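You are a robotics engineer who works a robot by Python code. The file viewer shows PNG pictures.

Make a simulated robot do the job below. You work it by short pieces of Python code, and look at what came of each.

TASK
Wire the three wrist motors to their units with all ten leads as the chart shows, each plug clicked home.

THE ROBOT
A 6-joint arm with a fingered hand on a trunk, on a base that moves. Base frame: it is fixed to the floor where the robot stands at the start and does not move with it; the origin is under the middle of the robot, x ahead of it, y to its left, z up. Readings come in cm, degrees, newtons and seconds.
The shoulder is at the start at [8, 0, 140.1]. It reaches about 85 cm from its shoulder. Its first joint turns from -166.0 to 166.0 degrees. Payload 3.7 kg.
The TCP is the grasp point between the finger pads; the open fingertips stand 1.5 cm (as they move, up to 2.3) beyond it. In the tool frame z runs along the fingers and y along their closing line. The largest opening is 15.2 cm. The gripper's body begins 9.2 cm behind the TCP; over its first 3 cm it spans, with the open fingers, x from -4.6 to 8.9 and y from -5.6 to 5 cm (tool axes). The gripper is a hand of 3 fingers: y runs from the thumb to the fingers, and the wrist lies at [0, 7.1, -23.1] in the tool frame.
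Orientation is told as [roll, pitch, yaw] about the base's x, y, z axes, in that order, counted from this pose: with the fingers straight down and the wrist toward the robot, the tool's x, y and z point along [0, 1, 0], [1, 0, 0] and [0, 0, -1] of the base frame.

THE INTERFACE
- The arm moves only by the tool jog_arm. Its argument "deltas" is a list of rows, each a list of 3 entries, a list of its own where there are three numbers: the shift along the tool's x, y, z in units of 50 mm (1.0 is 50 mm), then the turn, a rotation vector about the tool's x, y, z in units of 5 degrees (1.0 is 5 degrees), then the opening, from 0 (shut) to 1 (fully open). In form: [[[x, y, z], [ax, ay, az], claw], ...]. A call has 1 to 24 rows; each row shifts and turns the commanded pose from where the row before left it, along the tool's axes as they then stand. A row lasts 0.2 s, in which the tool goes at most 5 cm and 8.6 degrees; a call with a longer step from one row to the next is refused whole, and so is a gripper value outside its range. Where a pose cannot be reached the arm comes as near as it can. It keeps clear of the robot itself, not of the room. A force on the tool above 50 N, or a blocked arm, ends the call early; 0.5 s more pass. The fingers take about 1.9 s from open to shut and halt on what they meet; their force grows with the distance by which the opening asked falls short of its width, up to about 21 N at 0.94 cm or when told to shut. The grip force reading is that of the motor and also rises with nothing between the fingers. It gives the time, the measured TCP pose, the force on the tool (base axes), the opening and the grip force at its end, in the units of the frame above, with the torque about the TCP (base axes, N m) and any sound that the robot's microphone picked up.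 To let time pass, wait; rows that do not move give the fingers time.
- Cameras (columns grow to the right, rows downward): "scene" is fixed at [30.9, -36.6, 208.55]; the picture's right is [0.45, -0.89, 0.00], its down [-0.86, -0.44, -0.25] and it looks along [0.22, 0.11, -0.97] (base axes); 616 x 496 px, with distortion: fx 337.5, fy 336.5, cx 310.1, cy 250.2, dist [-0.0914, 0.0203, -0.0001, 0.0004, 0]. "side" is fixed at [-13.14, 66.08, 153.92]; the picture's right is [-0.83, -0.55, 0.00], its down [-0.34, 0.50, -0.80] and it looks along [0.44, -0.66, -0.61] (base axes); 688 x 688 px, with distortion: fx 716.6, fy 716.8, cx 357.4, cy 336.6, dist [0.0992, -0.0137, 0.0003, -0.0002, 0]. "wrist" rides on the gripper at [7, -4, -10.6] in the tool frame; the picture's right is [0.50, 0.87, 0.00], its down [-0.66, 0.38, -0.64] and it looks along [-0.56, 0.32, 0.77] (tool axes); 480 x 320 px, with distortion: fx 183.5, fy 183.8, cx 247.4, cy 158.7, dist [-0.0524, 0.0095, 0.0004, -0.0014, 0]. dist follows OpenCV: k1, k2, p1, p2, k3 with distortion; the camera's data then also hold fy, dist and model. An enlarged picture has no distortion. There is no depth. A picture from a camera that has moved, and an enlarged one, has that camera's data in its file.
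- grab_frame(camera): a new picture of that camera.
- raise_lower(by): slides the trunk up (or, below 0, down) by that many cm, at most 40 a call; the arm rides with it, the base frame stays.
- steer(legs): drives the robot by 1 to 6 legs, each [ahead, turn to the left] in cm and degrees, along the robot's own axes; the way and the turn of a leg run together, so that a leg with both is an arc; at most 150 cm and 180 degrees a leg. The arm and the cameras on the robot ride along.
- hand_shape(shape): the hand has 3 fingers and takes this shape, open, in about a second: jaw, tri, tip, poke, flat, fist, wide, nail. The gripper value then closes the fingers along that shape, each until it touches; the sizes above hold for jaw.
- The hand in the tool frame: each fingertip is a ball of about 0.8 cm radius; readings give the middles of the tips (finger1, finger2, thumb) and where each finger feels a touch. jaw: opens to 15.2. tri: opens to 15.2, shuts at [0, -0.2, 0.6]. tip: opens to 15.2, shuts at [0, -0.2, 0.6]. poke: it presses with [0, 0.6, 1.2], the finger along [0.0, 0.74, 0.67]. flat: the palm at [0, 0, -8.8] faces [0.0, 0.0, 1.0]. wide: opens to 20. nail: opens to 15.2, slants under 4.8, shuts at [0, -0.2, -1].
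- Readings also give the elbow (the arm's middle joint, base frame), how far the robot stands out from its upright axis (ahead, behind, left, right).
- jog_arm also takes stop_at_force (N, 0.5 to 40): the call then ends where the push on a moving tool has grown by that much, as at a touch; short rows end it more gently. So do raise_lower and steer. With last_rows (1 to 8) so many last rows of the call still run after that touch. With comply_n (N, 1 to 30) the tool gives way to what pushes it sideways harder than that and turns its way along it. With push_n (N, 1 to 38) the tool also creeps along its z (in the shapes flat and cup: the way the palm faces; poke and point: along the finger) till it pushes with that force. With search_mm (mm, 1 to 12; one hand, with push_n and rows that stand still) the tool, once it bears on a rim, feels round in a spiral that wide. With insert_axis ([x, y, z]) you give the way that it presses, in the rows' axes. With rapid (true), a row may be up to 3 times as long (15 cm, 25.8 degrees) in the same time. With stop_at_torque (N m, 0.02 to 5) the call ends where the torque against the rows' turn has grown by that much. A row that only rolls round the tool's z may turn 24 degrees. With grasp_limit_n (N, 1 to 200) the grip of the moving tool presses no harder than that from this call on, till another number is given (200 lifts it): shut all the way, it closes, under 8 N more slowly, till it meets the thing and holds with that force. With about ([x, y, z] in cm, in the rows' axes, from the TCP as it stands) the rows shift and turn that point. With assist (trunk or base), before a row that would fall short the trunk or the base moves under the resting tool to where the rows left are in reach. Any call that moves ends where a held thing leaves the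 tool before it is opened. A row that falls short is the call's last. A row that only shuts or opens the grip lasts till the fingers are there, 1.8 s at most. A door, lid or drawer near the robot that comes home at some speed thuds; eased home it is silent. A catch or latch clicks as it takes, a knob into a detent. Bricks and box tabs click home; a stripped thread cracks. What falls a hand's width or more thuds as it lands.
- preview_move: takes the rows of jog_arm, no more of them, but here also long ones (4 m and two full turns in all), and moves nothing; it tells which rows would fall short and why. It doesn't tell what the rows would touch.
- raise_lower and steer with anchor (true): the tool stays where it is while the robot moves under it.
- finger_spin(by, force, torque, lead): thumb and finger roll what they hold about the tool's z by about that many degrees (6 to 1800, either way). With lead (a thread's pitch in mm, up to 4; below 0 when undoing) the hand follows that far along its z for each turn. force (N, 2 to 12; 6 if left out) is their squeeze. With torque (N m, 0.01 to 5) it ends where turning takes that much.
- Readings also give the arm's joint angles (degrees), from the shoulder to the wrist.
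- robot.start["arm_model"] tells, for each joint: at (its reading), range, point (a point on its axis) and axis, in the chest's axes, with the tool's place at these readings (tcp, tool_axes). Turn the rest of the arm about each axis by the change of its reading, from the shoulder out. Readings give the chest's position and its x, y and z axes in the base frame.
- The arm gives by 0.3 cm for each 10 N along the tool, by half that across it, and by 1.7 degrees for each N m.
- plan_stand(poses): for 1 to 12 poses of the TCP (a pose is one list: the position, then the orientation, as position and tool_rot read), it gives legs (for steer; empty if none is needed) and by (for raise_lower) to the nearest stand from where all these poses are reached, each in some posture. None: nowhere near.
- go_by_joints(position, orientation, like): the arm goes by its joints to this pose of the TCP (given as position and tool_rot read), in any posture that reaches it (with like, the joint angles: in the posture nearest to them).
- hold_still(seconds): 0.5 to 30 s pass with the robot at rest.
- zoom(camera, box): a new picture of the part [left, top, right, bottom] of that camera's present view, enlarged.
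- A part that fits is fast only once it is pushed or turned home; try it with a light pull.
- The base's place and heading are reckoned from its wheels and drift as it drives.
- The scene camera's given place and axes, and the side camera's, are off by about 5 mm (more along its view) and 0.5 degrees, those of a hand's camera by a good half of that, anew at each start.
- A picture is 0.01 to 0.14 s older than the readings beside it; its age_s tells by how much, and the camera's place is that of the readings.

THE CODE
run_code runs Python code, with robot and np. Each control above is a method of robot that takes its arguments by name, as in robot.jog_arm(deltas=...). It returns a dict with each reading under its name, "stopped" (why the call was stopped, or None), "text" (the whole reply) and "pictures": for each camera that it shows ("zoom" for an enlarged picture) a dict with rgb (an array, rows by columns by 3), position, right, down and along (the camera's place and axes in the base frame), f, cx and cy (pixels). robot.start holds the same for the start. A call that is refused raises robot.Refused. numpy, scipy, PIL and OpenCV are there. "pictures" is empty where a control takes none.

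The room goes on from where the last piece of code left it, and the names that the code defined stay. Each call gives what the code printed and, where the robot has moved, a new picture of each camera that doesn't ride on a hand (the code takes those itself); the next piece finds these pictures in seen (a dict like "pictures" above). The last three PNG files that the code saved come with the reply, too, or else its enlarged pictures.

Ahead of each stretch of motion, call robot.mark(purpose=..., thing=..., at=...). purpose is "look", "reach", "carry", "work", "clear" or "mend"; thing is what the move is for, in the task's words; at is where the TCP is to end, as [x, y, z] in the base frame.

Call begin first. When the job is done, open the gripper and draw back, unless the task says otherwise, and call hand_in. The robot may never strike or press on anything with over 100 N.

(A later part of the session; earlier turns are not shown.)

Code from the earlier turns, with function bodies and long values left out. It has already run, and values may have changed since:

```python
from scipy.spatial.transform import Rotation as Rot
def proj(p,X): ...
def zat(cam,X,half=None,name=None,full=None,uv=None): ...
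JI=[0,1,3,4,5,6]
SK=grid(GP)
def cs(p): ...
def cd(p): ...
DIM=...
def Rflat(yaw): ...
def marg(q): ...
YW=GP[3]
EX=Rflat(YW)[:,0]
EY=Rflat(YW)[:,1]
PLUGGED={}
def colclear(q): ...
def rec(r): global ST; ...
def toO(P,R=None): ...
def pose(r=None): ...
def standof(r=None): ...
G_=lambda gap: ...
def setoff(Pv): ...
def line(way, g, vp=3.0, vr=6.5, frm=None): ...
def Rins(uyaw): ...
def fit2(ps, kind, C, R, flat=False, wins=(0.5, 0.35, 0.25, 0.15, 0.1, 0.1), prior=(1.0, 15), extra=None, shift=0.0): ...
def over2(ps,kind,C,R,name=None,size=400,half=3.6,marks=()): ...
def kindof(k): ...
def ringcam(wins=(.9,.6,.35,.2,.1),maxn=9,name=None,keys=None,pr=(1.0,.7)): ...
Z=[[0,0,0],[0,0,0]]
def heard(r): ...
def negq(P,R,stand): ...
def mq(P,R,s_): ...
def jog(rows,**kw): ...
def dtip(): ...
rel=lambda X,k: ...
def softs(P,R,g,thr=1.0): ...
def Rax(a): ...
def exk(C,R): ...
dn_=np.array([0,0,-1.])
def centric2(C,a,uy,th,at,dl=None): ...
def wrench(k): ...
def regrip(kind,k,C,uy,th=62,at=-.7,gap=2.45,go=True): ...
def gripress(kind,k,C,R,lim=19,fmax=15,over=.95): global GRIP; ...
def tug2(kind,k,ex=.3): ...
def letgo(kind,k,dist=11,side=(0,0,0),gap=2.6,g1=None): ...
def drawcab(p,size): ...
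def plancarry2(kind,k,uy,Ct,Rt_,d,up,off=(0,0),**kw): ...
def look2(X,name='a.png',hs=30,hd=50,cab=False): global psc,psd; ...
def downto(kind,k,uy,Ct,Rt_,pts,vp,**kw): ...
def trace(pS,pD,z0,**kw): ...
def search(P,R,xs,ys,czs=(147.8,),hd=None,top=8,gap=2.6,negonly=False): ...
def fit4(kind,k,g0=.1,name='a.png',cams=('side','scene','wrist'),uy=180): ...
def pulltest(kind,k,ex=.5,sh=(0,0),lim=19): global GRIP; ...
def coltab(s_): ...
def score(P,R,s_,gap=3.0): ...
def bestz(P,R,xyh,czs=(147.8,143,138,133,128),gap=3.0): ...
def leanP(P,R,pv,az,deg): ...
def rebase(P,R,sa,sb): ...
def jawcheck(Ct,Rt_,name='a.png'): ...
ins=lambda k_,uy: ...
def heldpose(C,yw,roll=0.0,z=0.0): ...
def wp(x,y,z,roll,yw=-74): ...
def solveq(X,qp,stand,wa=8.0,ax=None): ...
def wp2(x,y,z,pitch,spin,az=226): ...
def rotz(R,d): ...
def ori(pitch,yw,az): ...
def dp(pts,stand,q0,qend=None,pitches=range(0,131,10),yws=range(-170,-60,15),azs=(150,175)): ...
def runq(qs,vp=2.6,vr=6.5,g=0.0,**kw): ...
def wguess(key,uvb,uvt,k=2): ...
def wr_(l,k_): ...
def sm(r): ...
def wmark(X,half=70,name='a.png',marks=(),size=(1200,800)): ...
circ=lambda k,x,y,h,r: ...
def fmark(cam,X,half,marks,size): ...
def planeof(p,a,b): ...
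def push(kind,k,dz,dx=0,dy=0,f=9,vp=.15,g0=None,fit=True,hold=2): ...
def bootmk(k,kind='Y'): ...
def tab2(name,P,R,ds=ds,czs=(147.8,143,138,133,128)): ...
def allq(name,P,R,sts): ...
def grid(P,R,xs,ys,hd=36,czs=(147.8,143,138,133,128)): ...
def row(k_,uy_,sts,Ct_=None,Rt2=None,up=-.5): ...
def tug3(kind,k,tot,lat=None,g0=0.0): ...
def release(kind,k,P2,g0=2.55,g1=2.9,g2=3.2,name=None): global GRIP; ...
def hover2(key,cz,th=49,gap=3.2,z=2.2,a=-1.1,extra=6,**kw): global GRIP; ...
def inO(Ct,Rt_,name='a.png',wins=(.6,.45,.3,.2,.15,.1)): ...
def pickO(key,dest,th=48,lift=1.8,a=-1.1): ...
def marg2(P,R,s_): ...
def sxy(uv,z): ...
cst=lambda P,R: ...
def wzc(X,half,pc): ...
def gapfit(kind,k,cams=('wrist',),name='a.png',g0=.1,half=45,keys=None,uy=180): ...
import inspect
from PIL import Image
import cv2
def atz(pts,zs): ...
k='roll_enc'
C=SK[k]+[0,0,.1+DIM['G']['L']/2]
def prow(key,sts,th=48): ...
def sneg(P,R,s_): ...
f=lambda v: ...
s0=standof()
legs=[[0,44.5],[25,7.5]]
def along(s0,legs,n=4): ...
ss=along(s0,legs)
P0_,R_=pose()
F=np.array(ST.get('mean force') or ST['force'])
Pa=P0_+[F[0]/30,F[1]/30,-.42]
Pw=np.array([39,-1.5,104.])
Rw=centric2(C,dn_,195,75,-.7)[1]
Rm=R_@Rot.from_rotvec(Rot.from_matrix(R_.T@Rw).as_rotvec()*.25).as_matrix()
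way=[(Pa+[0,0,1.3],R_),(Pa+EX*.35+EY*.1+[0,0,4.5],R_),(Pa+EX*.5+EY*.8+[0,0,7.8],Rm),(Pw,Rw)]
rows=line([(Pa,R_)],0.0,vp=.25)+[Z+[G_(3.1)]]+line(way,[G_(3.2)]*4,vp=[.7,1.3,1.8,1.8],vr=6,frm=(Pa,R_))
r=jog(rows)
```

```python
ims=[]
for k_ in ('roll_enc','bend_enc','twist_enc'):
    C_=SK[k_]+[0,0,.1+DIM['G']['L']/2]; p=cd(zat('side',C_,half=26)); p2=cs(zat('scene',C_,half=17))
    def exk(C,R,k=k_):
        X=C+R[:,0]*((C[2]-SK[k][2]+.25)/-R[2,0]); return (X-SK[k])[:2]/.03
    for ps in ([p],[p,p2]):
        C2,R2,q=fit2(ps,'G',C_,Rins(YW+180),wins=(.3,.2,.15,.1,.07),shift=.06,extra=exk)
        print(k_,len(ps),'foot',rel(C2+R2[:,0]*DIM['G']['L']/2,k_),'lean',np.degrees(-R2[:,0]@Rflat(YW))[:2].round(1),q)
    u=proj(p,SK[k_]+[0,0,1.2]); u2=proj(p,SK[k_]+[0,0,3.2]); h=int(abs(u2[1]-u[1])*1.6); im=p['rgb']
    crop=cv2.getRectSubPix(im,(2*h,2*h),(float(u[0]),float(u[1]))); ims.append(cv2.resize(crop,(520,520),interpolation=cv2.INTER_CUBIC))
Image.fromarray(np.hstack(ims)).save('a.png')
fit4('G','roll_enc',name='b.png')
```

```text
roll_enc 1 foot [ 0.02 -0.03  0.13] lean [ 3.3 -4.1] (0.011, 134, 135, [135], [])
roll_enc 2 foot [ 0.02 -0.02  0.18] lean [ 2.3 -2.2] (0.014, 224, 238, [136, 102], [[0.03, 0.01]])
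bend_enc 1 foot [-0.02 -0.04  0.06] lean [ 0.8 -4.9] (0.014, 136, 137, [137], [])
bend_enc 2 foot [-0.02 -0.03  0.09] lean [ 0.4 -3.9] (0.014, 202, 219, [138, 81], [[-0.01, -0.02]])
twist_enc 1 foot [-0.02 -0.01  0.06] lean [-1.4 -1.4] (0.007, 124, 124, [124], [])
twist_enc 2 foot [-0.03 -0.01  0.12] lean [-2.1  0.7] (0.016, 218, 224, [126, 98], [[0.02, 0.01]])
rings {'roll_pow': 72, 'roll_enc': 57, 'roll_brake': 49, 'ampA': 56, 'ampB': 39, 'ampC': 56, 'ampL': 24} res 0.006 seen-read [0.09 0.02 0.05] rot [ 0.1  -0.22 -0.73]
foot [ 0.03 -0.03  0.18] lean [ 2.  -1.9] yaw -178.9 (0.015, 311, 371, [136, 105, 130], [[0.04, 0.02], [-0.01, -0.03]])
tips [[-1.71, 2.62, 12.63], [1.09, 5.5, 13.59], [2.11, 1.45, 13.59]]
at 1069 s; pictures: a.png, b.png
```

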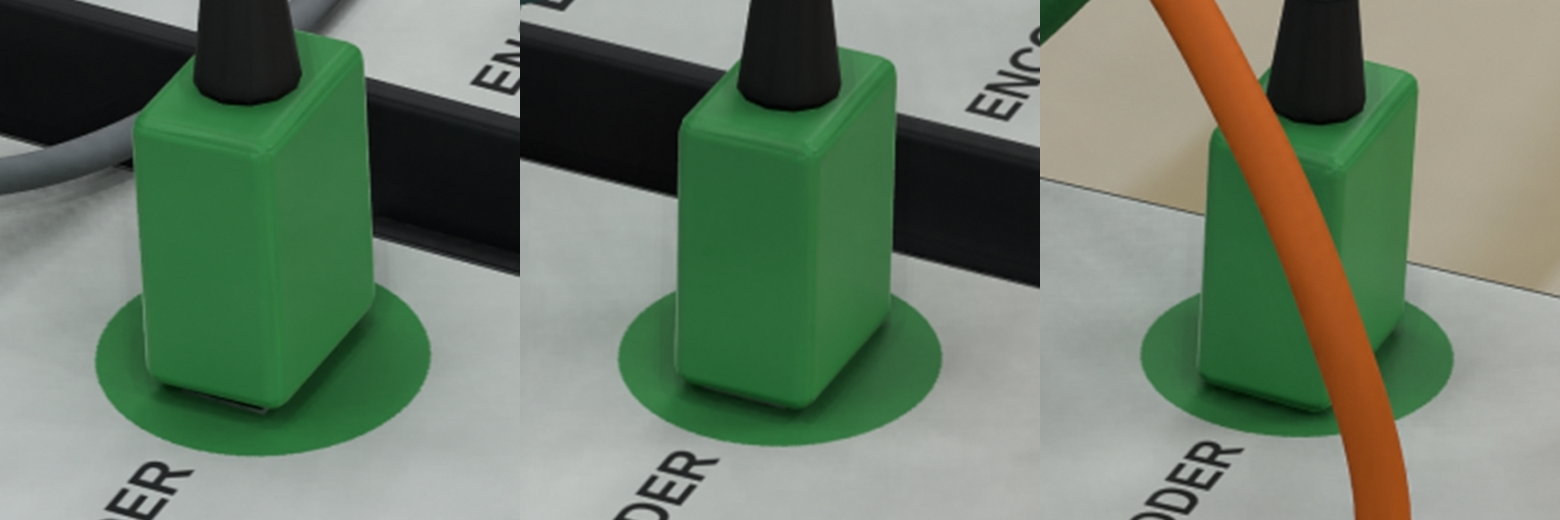

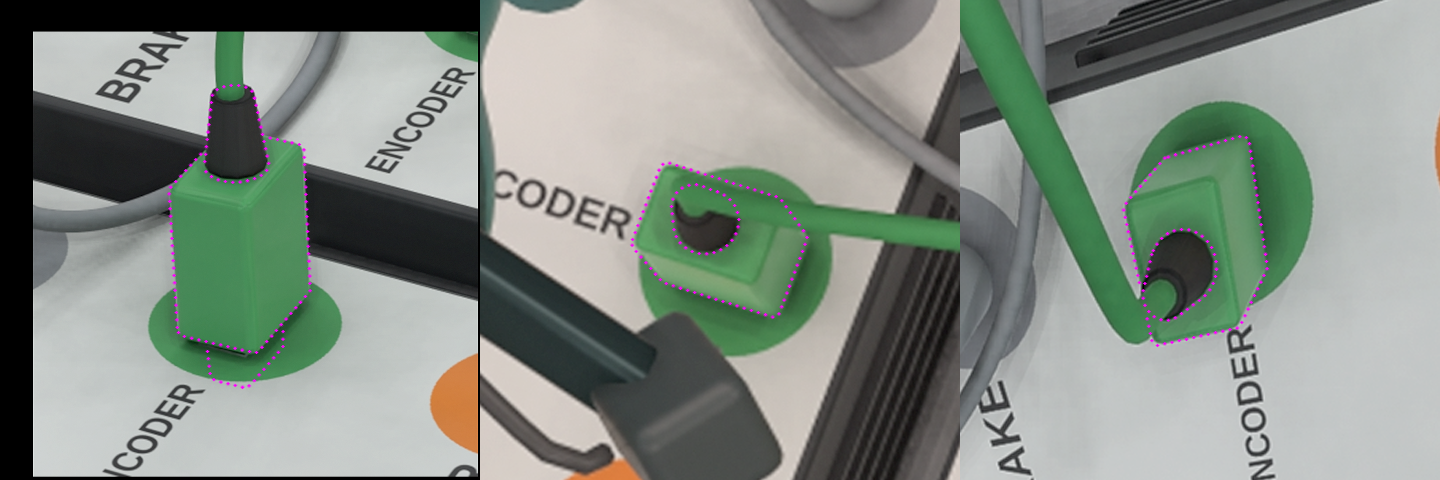

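```python
Pv,Rv,pc=ringcam(wins=(.3,.2,.1)); setoff(Pv)
Pg,Rg=centric2(SK[k]+[0,0,.15+DIM['G']['L']/2]-EY*.08-EX*.05,dn_,180.8,88,-.65)
Rm=Rg@Rot.from_rotvec(Rot.from_matrix(Rg.T@pose()[1]).as_rotvec()*.25).as_matrix()
robot.mark(purpose='mend',thing='green lead',at=toO(Pg).tolist())
r=jog(line([(Pg+EX*.5+EY*.8+[0,0,7.6],Rm),(Pg+EX*.35+EY*.15+[0,0,4.2],Rg),(Pg+EX*.05+[0,0,1.3],Rg),(Pg,Rg)],G_(3.2),vp=[1.8,1.6,1.2,.5],vr=6)); print(r['force'],r.get('touch'),heard(r))
C2,R2=fit4('G',k,name='a.png',cams=('side','wrist'))
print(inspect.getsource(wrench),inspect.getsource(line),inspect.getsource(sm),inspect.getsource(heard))
```

```text
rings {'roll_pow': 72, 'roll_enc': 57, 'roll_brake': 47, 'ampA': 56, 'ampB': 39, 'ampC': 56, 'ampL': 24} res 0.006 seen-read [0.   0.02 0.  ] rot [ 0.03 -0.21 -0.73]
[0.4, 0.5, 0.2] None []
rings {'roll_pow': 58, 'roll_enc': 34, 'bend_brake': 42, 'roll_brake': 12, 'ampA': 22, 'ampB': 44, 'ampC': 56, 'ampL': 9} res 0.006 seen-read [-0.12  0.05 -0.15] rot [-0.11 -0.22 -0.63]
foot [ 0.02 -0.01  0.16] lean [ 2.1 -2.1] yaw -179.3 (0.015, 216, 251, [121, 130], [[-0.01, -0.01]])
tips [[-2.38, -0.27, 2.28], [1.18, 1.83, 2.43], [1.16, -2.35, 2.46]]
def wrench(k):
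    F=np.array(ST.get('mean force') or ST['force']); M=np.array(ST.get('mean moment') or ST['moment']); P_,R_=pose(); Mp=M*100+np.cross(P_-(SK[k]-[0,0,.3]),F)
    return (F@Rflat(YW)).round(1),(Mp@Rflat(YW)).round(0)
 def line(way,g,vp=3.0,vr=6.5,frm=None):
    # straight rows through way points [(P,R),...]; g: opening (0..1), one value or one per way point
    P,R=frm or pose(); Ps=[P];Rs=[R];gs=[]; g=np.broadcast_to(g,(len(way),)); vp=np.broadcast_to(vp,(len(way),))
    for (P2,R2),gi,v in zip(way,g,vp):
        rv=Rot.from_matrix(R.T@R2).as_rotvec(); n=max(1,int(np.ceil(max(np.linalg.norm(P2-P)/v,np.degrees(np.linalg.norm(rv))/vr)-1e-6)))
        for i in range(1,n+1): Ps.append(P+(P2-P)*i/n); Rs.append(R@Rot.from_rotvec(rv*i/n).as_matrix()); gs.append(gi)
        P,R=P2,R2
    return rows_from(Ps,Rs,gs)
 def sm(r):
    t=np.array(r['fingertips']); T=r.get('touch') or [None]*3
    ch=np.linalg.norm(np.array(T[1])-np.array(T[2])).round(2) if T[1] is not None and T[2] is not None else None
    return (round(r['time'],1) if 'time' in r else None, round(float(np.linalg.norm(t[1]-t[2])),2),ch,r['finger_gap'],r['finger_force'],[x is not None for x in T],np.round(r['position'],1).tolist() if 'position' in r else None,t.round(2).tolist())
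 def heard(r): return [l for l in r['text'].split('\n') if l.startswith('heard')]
at 1072 s; pictures: scene, side, a.png
```

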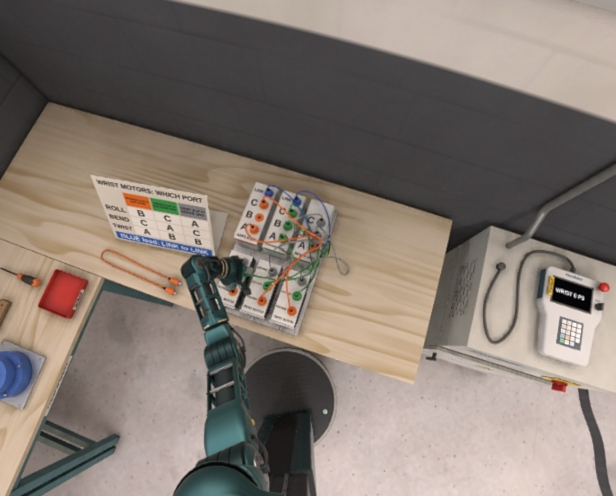

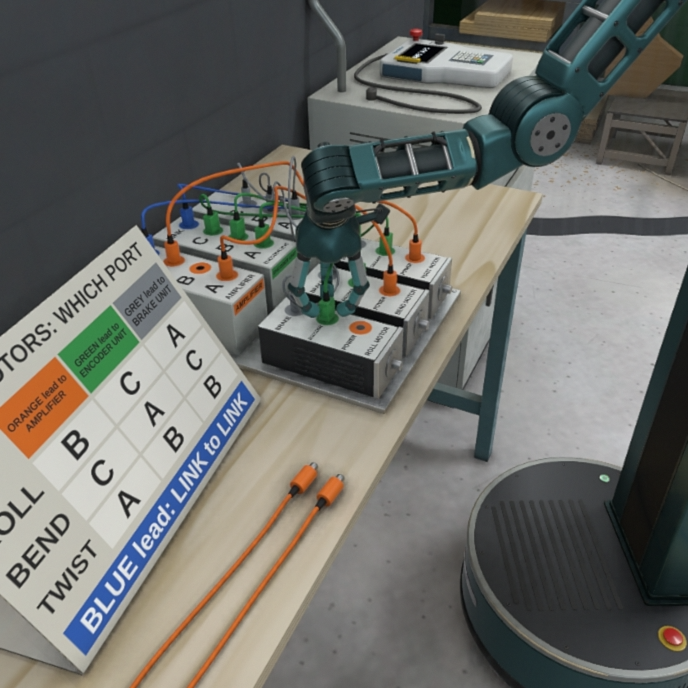

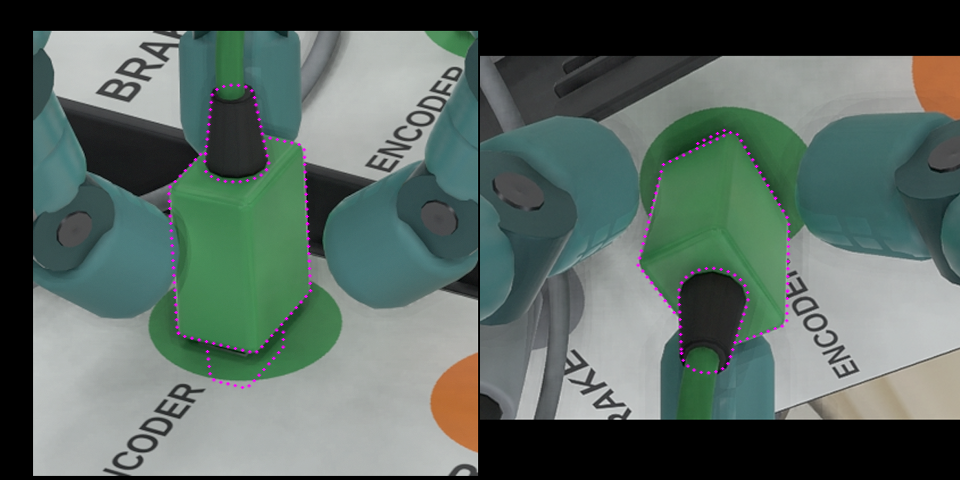

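```python
GRIP=G_(.3); P_,R_=pose(); robot.mark(purpose='work',thing='green lead',at=toO(P_-[0,0,.3]).tolist())
r=jog(line([(P_-EX*.1+EY*.22,R_)],0.0,vp=1)+[Z+[0.0]]*3,grasp_limit_n=17); print('grip',wrench(k),r['finger_force'],r.get('touch'),heard(r))
def gcrop(k_,cam='side'):
    C_=SK[k_]+[0,0,1.6]; p=cd(zat('side',C_,half=26)); u=proj(p,SK[k_]+[0,0,1.2]); u2=proj(p,SK[k_]+[0,0,3.2]); h=int(abs(u2[1]-u[1])*1.6)
    return cv2.resize(cv2.getRectSubPix(p['rgb'],(2*h,2*h),(float(u[0]),float(u[1]))),(520,520),interpolation=cv2.INTER_CUBIC)
i1=gcrop(k); fit4('G',k,name='b.png',cams=('side','wrist'))
P_,R_=pose(); r=jog(line([(P_-[0,0,.8],R_)],0.0,vp=.14)+[Z+[0.0]]*2,stop_at_force=11); print('push',wrench(k),heard(r),pose()[0]-P_)
i2=gcrop(k); fit4('G',k,name='b.png',cams=('side','wrist')); Image.fromarray(np.hstack([ims[0],i1,i2])).save('a.png')
```

```text
grip (array([ 0. , -0.4, -0.1]), array([0., 0., 1.])) 17.4 [[0.37, 0.24, 0.45], [-1.39, 0.54, 0.6], [-0.26, -1.45, 0.59]] []
rings {'roll_pow': 72, 'roll_enc': 25, 'bend_brake': 38, 'roll_brake': 8, 'ampA': 27, 'ampB': 40, 'ampC': 49, 'ampL': 12} res 0.006 seen-read [-0.02 -0.17  0.01] rot [-0.13 -0.22 -0.91]
foot [ 0.02 -0.    0.16] lean [ 1.7 -0.7] yaw -179.4 (0.017, 146, 184, [92, 92], [[-0.02, -0.01]])
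tips [[-1.22, -0.08, 2.4], [0.72, 1.69, 2.34], [0.84, -1.6, 2.38]]
push (array([-1.5, -1.9,  8.5]), array([-1., -3., -2.])) [] [ 0.05 -0.08 -0.23]
rings {'roll_pow': 72, 'roll_enc': 18, 'bend_brake': 40, 'roll_brake': 10, 'ampA': 27, 'ampB': 40, 'ampC': 49, 'ampL': 18} res 0.006 seen-read [0.06 0.14 0.1 ] rot [-0.18 -0.23 -0.73]
foot [0.05 0.01 0.14] lean [ 4.5 -0.2] yaw -180.0 (0.017, 145, 180, [88, 92], [[-0.02, -0.0]])
tips [[-1.16, -0.14, 2.26], [0.89, 1.71, 2.41], [0.96, -1.56, 2.25]]
at 1076 s; pictures: scene, side, b.png, a.png
```

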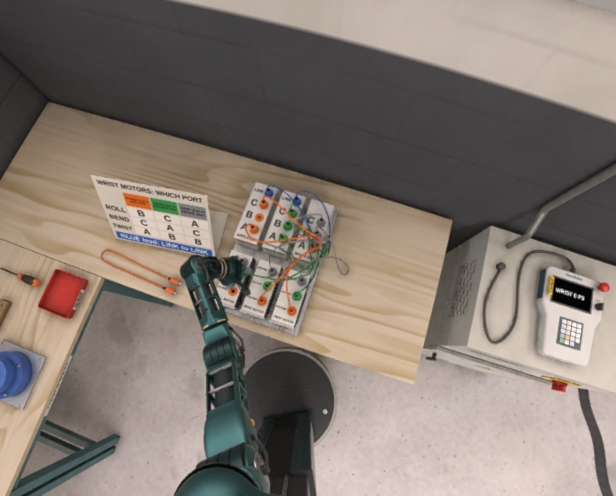

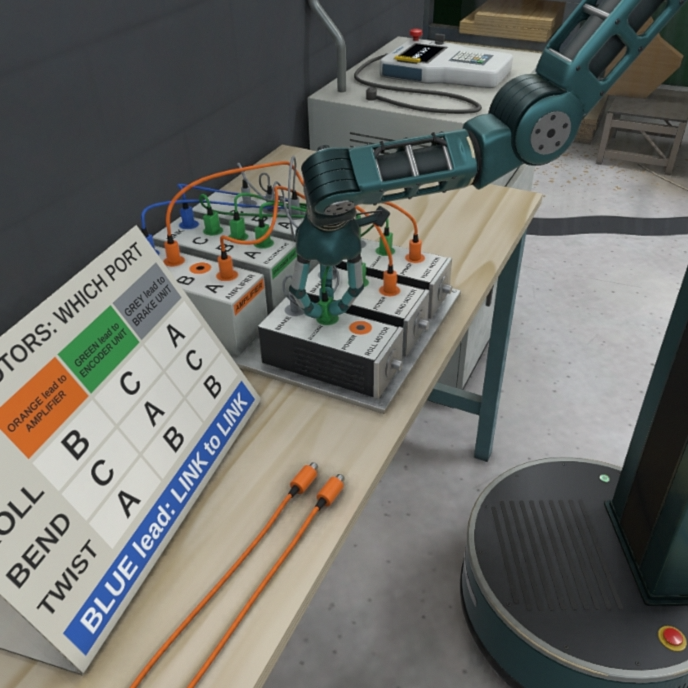

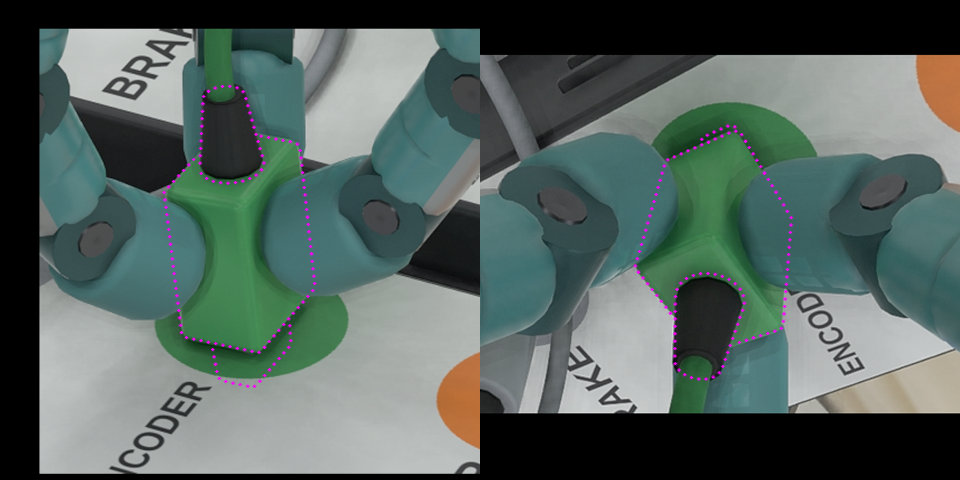

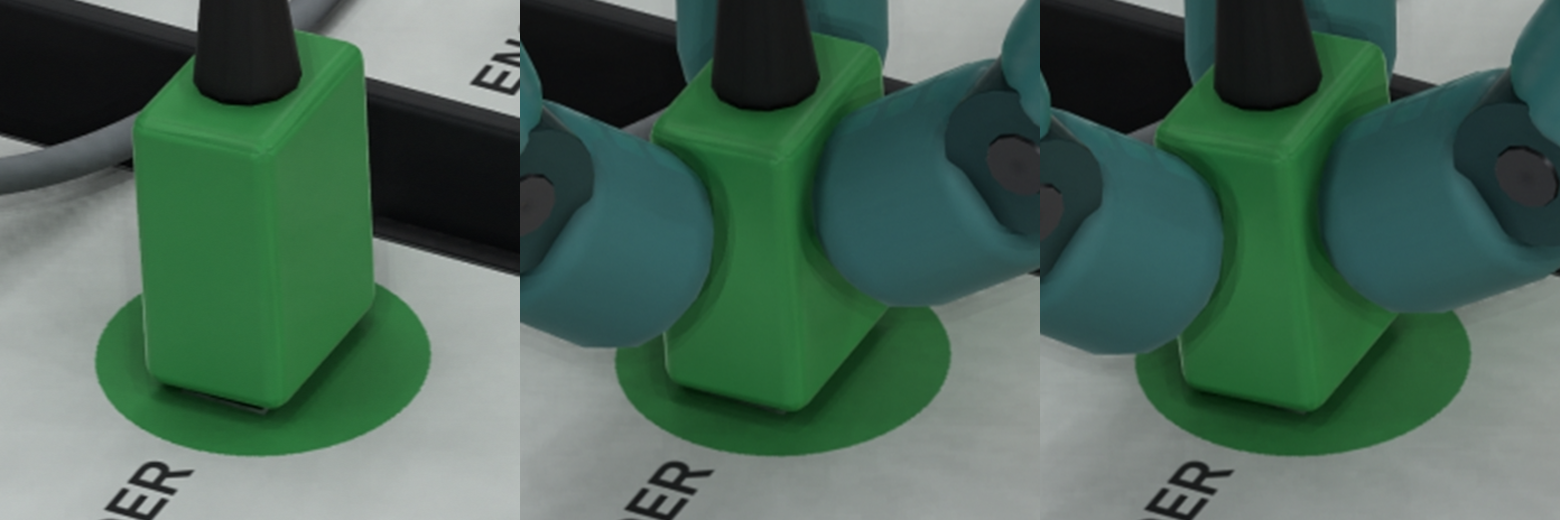

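```python
P_,R_=pose(); r=jog(line([(P_-EX*.27-EY*.12-[0,0,.05],R_),(P_-EX*.33-EY*.16-[0,0,.42],R_)],0.0,vp=[.3,.14])+[Z+[0.0]]*2,stop_at_force=7); print('push',wrench(k),heard(r),pose()[0]-P_)
i3=gcrop(k); fit4('G',k,name='b.png',cams=('side','wrist')); Image.fromarray(np.hstack([i1,i2,i3])).save('a.png')
```

```text
STOPPED: stopped in row 6: the force on the tool changed by as much as was aske
push (array([-0. , -0.8, 13.5]), array([-6.,  0., -3.])) [] [-0.21  0.04  0.01]
rings {'roll_pow': 72, 'roll_enc': 20, 'bend_brake': 44, 'ampA': 28, 'ampB': 40, 'ampC': 48, 'ampL': 23} res 0.005 seen-read [ 0.07 -0.04 -0.06] rot [-0.08 -0.04 -0.84]
foot [0.02 0.01 0.05] lean [1.6 0.3] yaw -179.6 (0.015, 143, 181, [92, 89], [[-0.02, -0.0]])
tips [[-1.19, -0.04, 2.16], [0.75, 1.73, 2.37], [0.83, -1.54, 2.22]]
at 1077 s; pictures: scene, side, b.png, a.png
```

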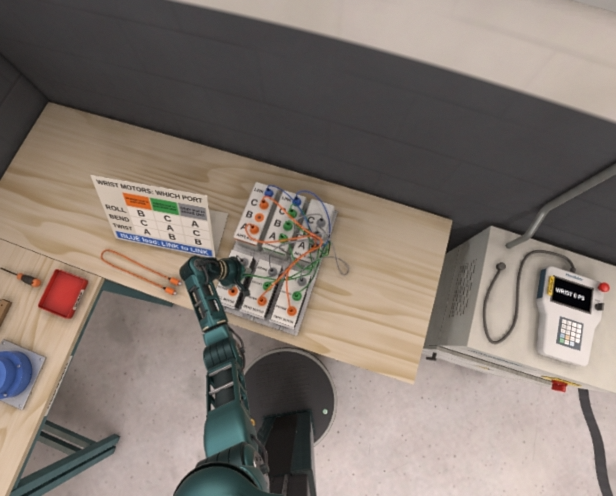

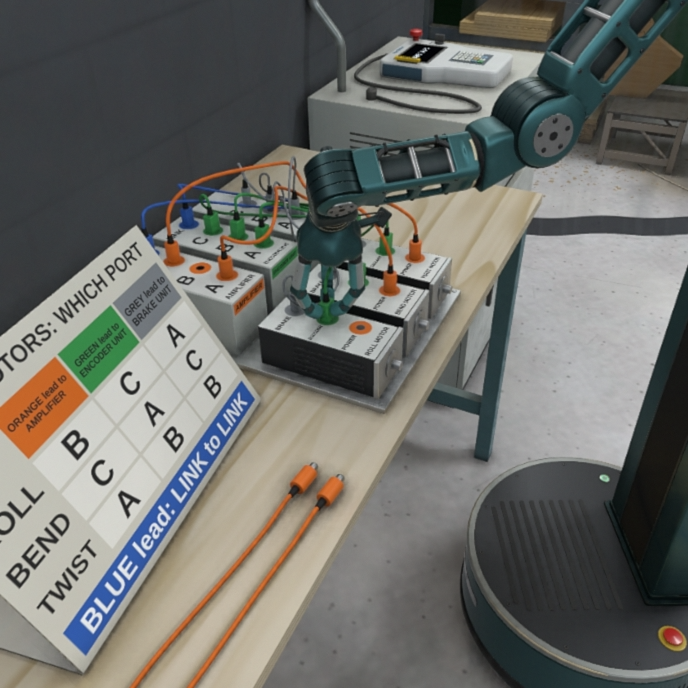

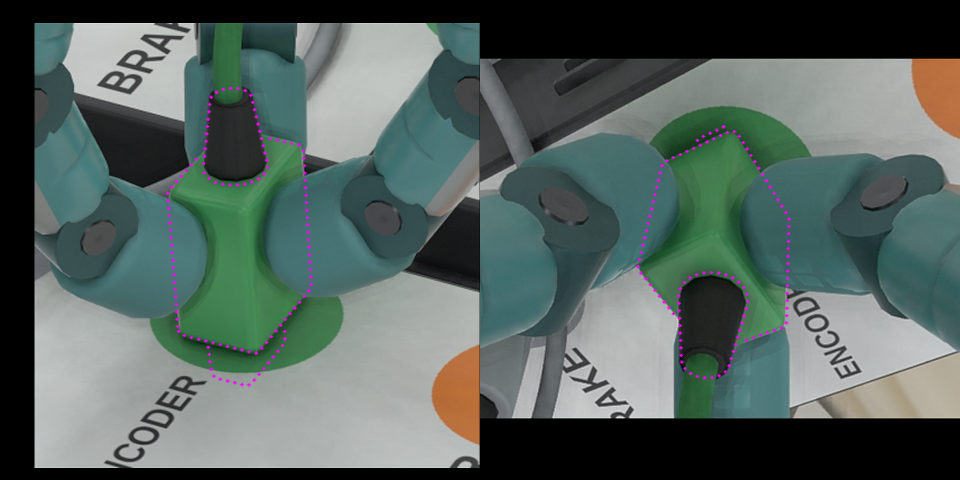

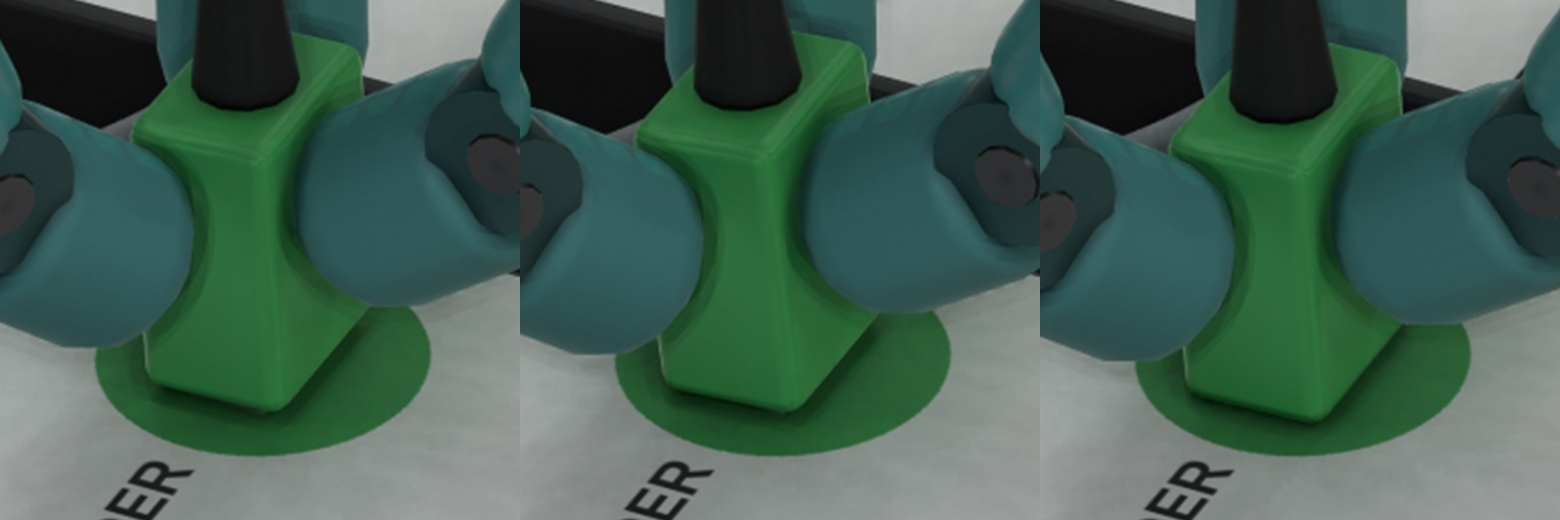

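```python
P_,R_=pose(); r=jog(line([(P_+[0,0,.45],R_),(P_+[0,0,.72],R_)],0.0,vp=[.25,.14])+[Z+[0.0]]*2); print('pull',wrench(k),heard(r),pose()[0]-P_)
i4=gcrop(k); fit4('G',k,name='b.png',cams=('side','wrist')); Image.fromarray(np.hstack([i2,i3,i4])).save('a.png')
```

```text
pull (array([-1.9, -1.7, -5.5]), array([-3.,  1.,  0.])) [] [0.14 0.08 0.23]
rings {'roll_pow': 72, 'roll_enc': 25, 'bend_brake': 40, 'ampA': 28, 'ampB': 40, 'ampC': 48, 'ampL': 13} res 0.006 seen-read [-0.15 -0.04 -0.02] rot [-0.12 -0.21 -0.78]
foot [0.03 0.02 0.15] lean [1.4 0.8] yaw -179.5 (0.015, 147, 181, [92, 89], [[-0.01, 0.0]])
tips [[-1.2, 0.01, 2.38], [0.75, 1.77, 2.57], [0.82, -1.5, 2.41]]
at 1079 s; pictures: scene, side, b.png, a.png
```

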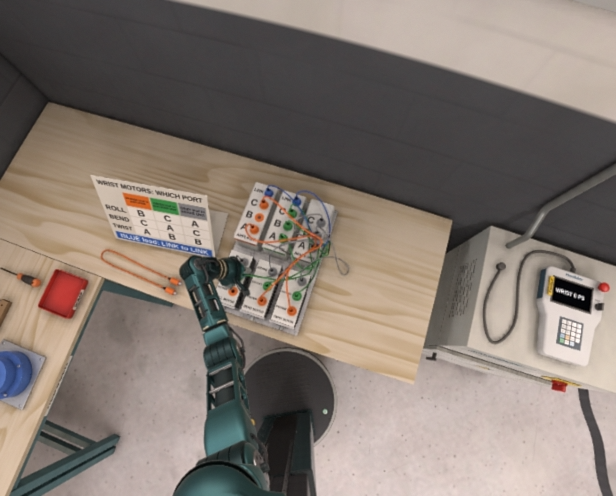

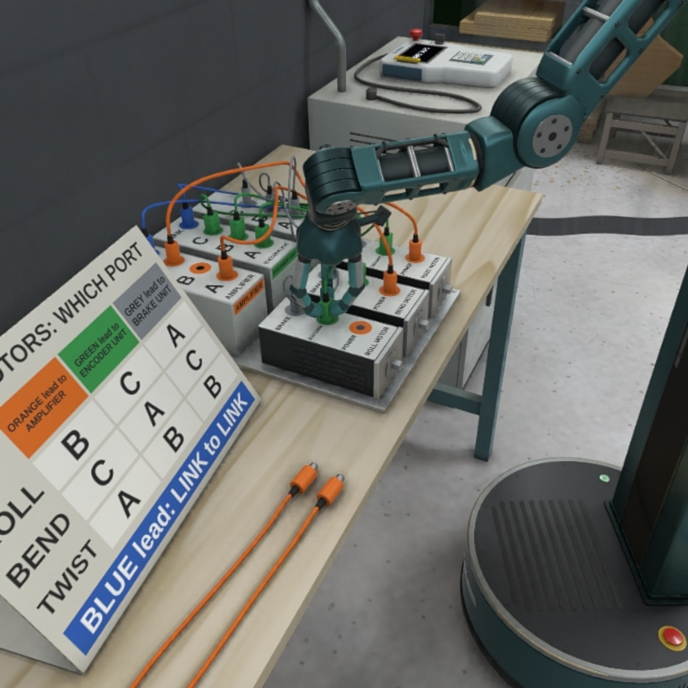

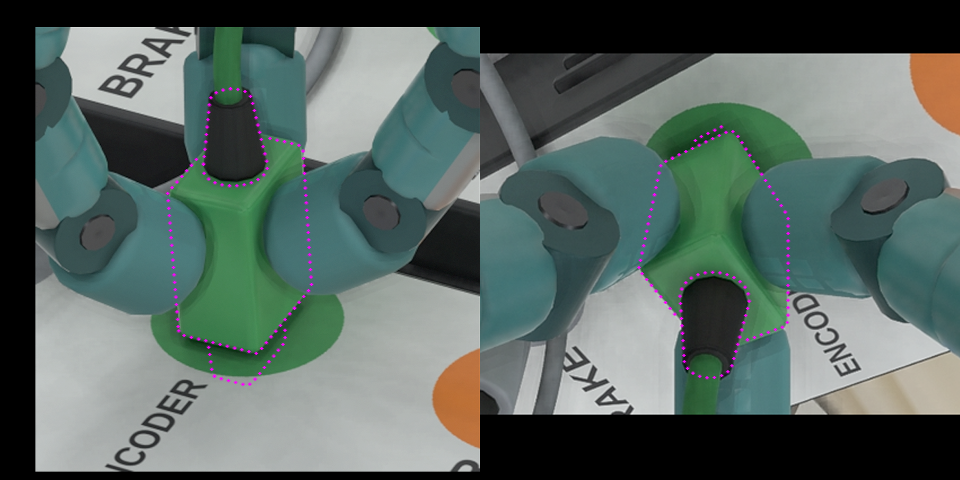

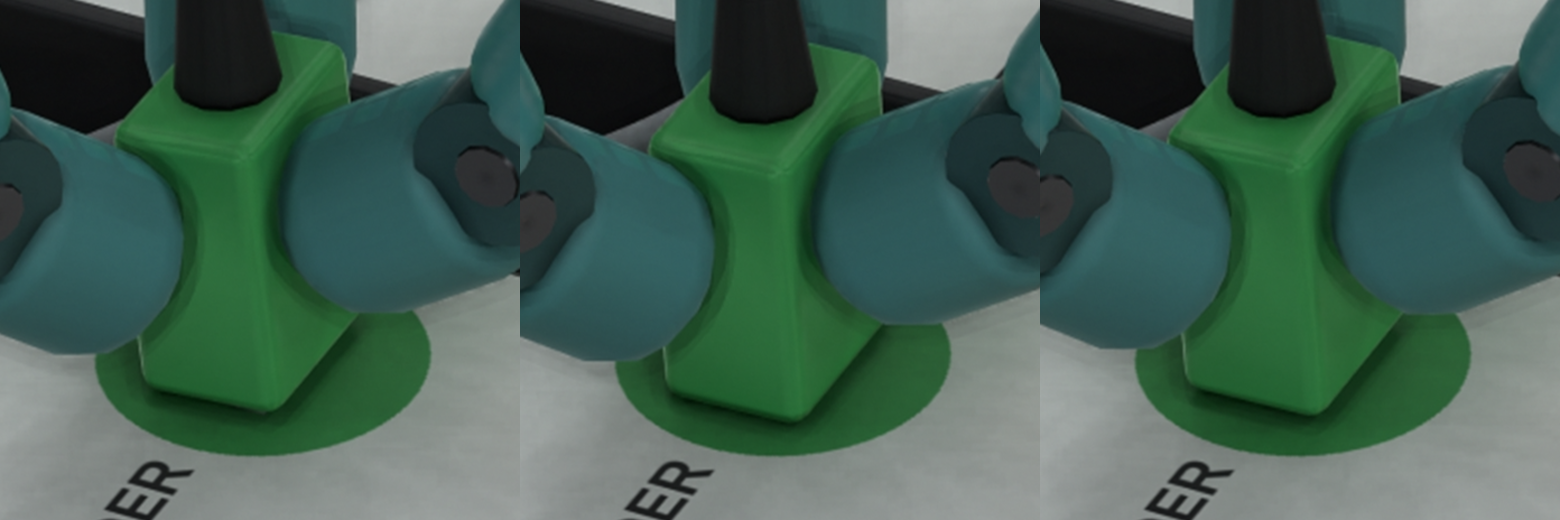

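```python
P0_,R_=pose(); Pa=P0_-EX*.06-EY*.06-[0,0,.68]; Pb=Pa+[0,0,.33]
Rm=R_@Rot.from_rotvec(Rot.from_matrix(R_.T@Rw).as_rotvec()*.25).as_matrix()
r=jog(line([(Pa,R_)],0.0,vp=.24)+[Z+[0.0]]); print('seat',wrench(k),heard(r))
P0_,R_=pose(); F=np.array(r['force']); Pb=P0_+np.r_[F[:2]/30,max(0,F[2]-2.5)/28]
way=[(Pb+[0,0,1.3],R_),(Pb+EX*.35+EY*.1+[0,0,4.5],R_),(Pb+EX*.5+EY*.8+[0,0,7.8],Rm),(Pw,Rw)]
robot.mark(purpose='clear',thing='green lead',at=toO(Pw).tolist())
rows=line([(Pb,R_)],0.0,vp=.5)+[Z+[G_(3.1)]]+line(way,[G_(3.2)]*4,vp=[.7,1.3,1.8,1.8],vr=6,frm=(Pb,R_))
r=jog(rows); GRIP=G_(3.2); print(r['force'],heard(r),r.get('touch'),pose()[0]-Pw)
fit4('G','roll_enc',name='b.png'); Image.fromarray(np.hstack([ims[0],gcrop(k),gcrop('bend_enc')])).save('a.png')
```

```text
seat (array([-3. , -3. ,  3.9]), array([ 2., -4., -2.])) []
[-0.1, -0.3, 0.1] [] None [ 0.08 -0.12 -0.25]
rings {'roll_pow': 72, 'roll_enc': 55, 'roll_brake': 47, 'ampA': 56, 'ampB': 38, 'ampC': 56, 'ampL': 24} res 0.006 seen-read [-0.01  0.07  0.01] rot [-0.01 -0.22 -0.84]
foot [0.03 0.   0.18] lean [2.9 0.2] yaw -178.6 (0.015, 327, 375, [137, 107, 131], [[0.03, 0.01], [-0.01, 0.01]])
tips [[-1.58, 2.42, 12.17], [1.13, 5.3, 13.2], [2.37, 1.25, 13.1]]
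at 1085 s; pictures: scene, side, b.png, a.png
```

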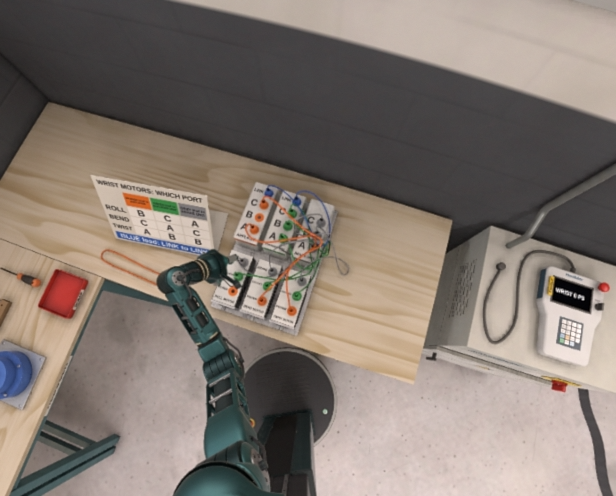

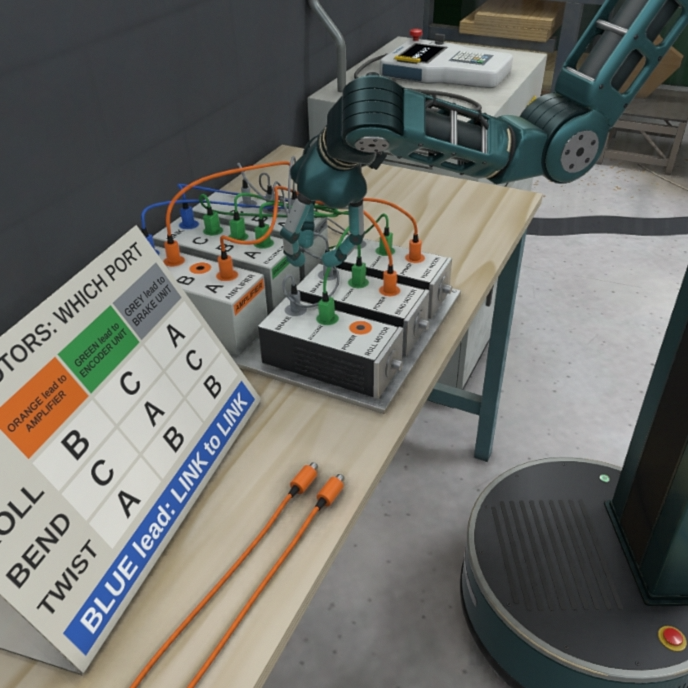

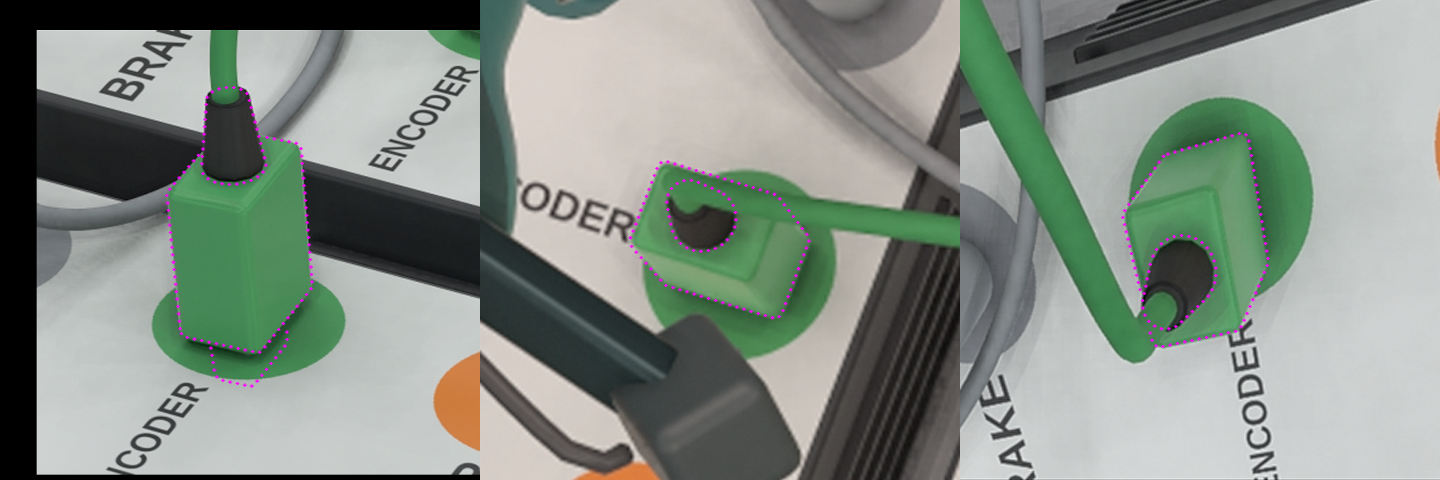

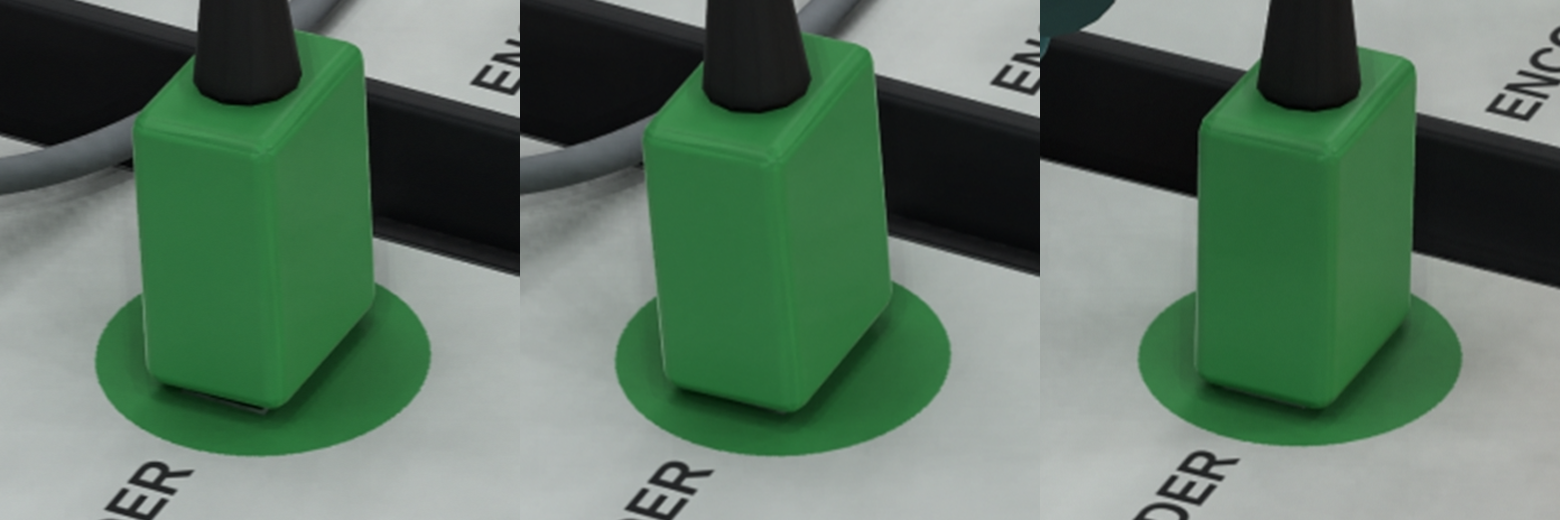

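```python
def seat(k_,cams=('side','scene'),g0=.05,pc=None,size=260):
    kind=kindof(k_); D=DIM[kind]; C_=SK[k_]+[0,0,g0+D['L']/2]
    ps=[{'side':lambda:cd(zat('side',C_,half=26)),'scene':lambda:cs(zat('scene',C_,half=17)),'wrist':lambda:wzc(C_,40,pc)}[c]() for c in cams]
    def exk(C,R):
        X=C+R[:,0]*((C[2]-SK[k_][2]+.25)/-R[2,0]); return (X-SK[k_])[:2]/.02
    C2,R2,q=fit2(ps,kind,C_,Rins(YW+180) if not D['rd'] else Rax(np.array([0,1e-3,-1.])),wins=(.3,.2,.15,.1,.07),shift=.05,extra=exk)
    over2(ps,kind,C2,R2,'tmp.png',size=size,half=3.3); im=np.array(Image.open('tmp.png').convert('RGB')); cv2.putText(im,k_,(4,18),cv2.FONT_HERSHEY_SIMPLEX,.6,(255,255,0),2)
    print('%-12s'%k_,'foot',rel(C2+R2[:,0]*D['L']/2,k_),'lean',np.degrees(-R2[:,0]@Rflat(YW))[:2].round(1),q); return im
o=[seat(k_) for k_ in sorted(PLUGGED,key=lambda x:(kindof(x),x))]
Image.fromarray(np.vstack([np.hstack(o[i:i+3]) for i in range(0,9,3)])).save('a.png'); Image.fromarray(np.vstack([np.hstack(o[i:i+3]) for i in range(9,18,3)])).save('b.png')
import os; os.remove('tmp.png')
```

```text
ampL         foot [ 0.01 -0.02  0.2 ] lean [ 0.4 -2.8] (0.015, 153, 173, [62, 111], [[0.03, 0.07]])
encL         foot [ 0.01 -0.    0.13] lean [1. 0.] (0.021, 193, 209, [117, 92], [[0.02, -0.02]])
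bend_enc     foot [-0.01 -0.03  0.09] lean [ 0.3 -4. ] (0.015, 199, 218, [137, 81], [[-0.02, -0.02]])
encA         foot [-0.    0.01  0.12] lean [0.  0.9] (0.014, 201, 208, [123, 85], [[-0.02, -0.0]])
encB         foot [ 0.   -0.02  0.11] lean [ 0.  -3.1] (0.017, 241, 255, [141, 114], [[0.04, 0.02]])
encC         foot [-0.    0.01  0.12] lean [-0.1  2.7] (0.014, 236, 252, [139, 113], [[0.02, 0.04]])
roll_enc     foot [ 0.03 -0.    0.18] lean [ 3.2 -0.2] (0.012, 229, 240, [135, 105], [[0.01, 0.0]])
twist_enc    foot [-0.03 -0.01  0.12] lean [-2.2  0.7] (0.014, 217, 223, [125, 98], [[0.02, 0.01]])
ampA         foot [-0.01  0.   -0.07] lean [-0.1  1.7] (0.015, 243, 246, [136, 110], [[0.01, 0.02]])
ampC         foot [-0.   -0.02 -0.03] lean [ 1.3 -2.1] (0.017, 245, 247, [135, 112], [[0.03, 0.03]])
bend_pow     foot [-0.01 -0.01 -0.03] lean [ 0.6 -2.5] (0.018, 219, 230, [135, 95], [[0.02, 0.02]])
twist_pow    foot [ 0.01  0.01 -0.04] lean [0.6 1.5] (0.013, 216, 225, [134, 91], [[-0.0, 0.02]])
bend_brake   foot [-0.02 -0.01 -0.12] lean [0.4 0.5] (0.017, 121, 126, [57, 69], [[0.0, 0.0]])
brkA         foot [-0.   -0.    0.02] lean [ 0.3 -0.7] (0.013, 98, 104, [58, 46], [[-0.02, -0.02]])
brkB         foot [-0.   -0.    0.01] lean [-0.5  0.4] (0.018, 131, 149, [93, 56], [[0.03, 0.02]])
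brkC         foot [ 0.   -0.01  0.08] lean [ 1.6 -0.1] (0.017, 183, 188, [100, 88], [[0.01, 0.02]])
roll_brake   foot [-0.02  0.01  0.04] lean [-0.7  1.9] (0.018, 184, 204, [116, 88], [[-0.03, 0.01]])
twist_brake  foot [-0.   -0.   -0.13] lean [0.8 0.1] (0.013, 80, 82, [7, 75], [[0.01, 0.01]])
at 1085 s; pictures: a.png, b.png
```

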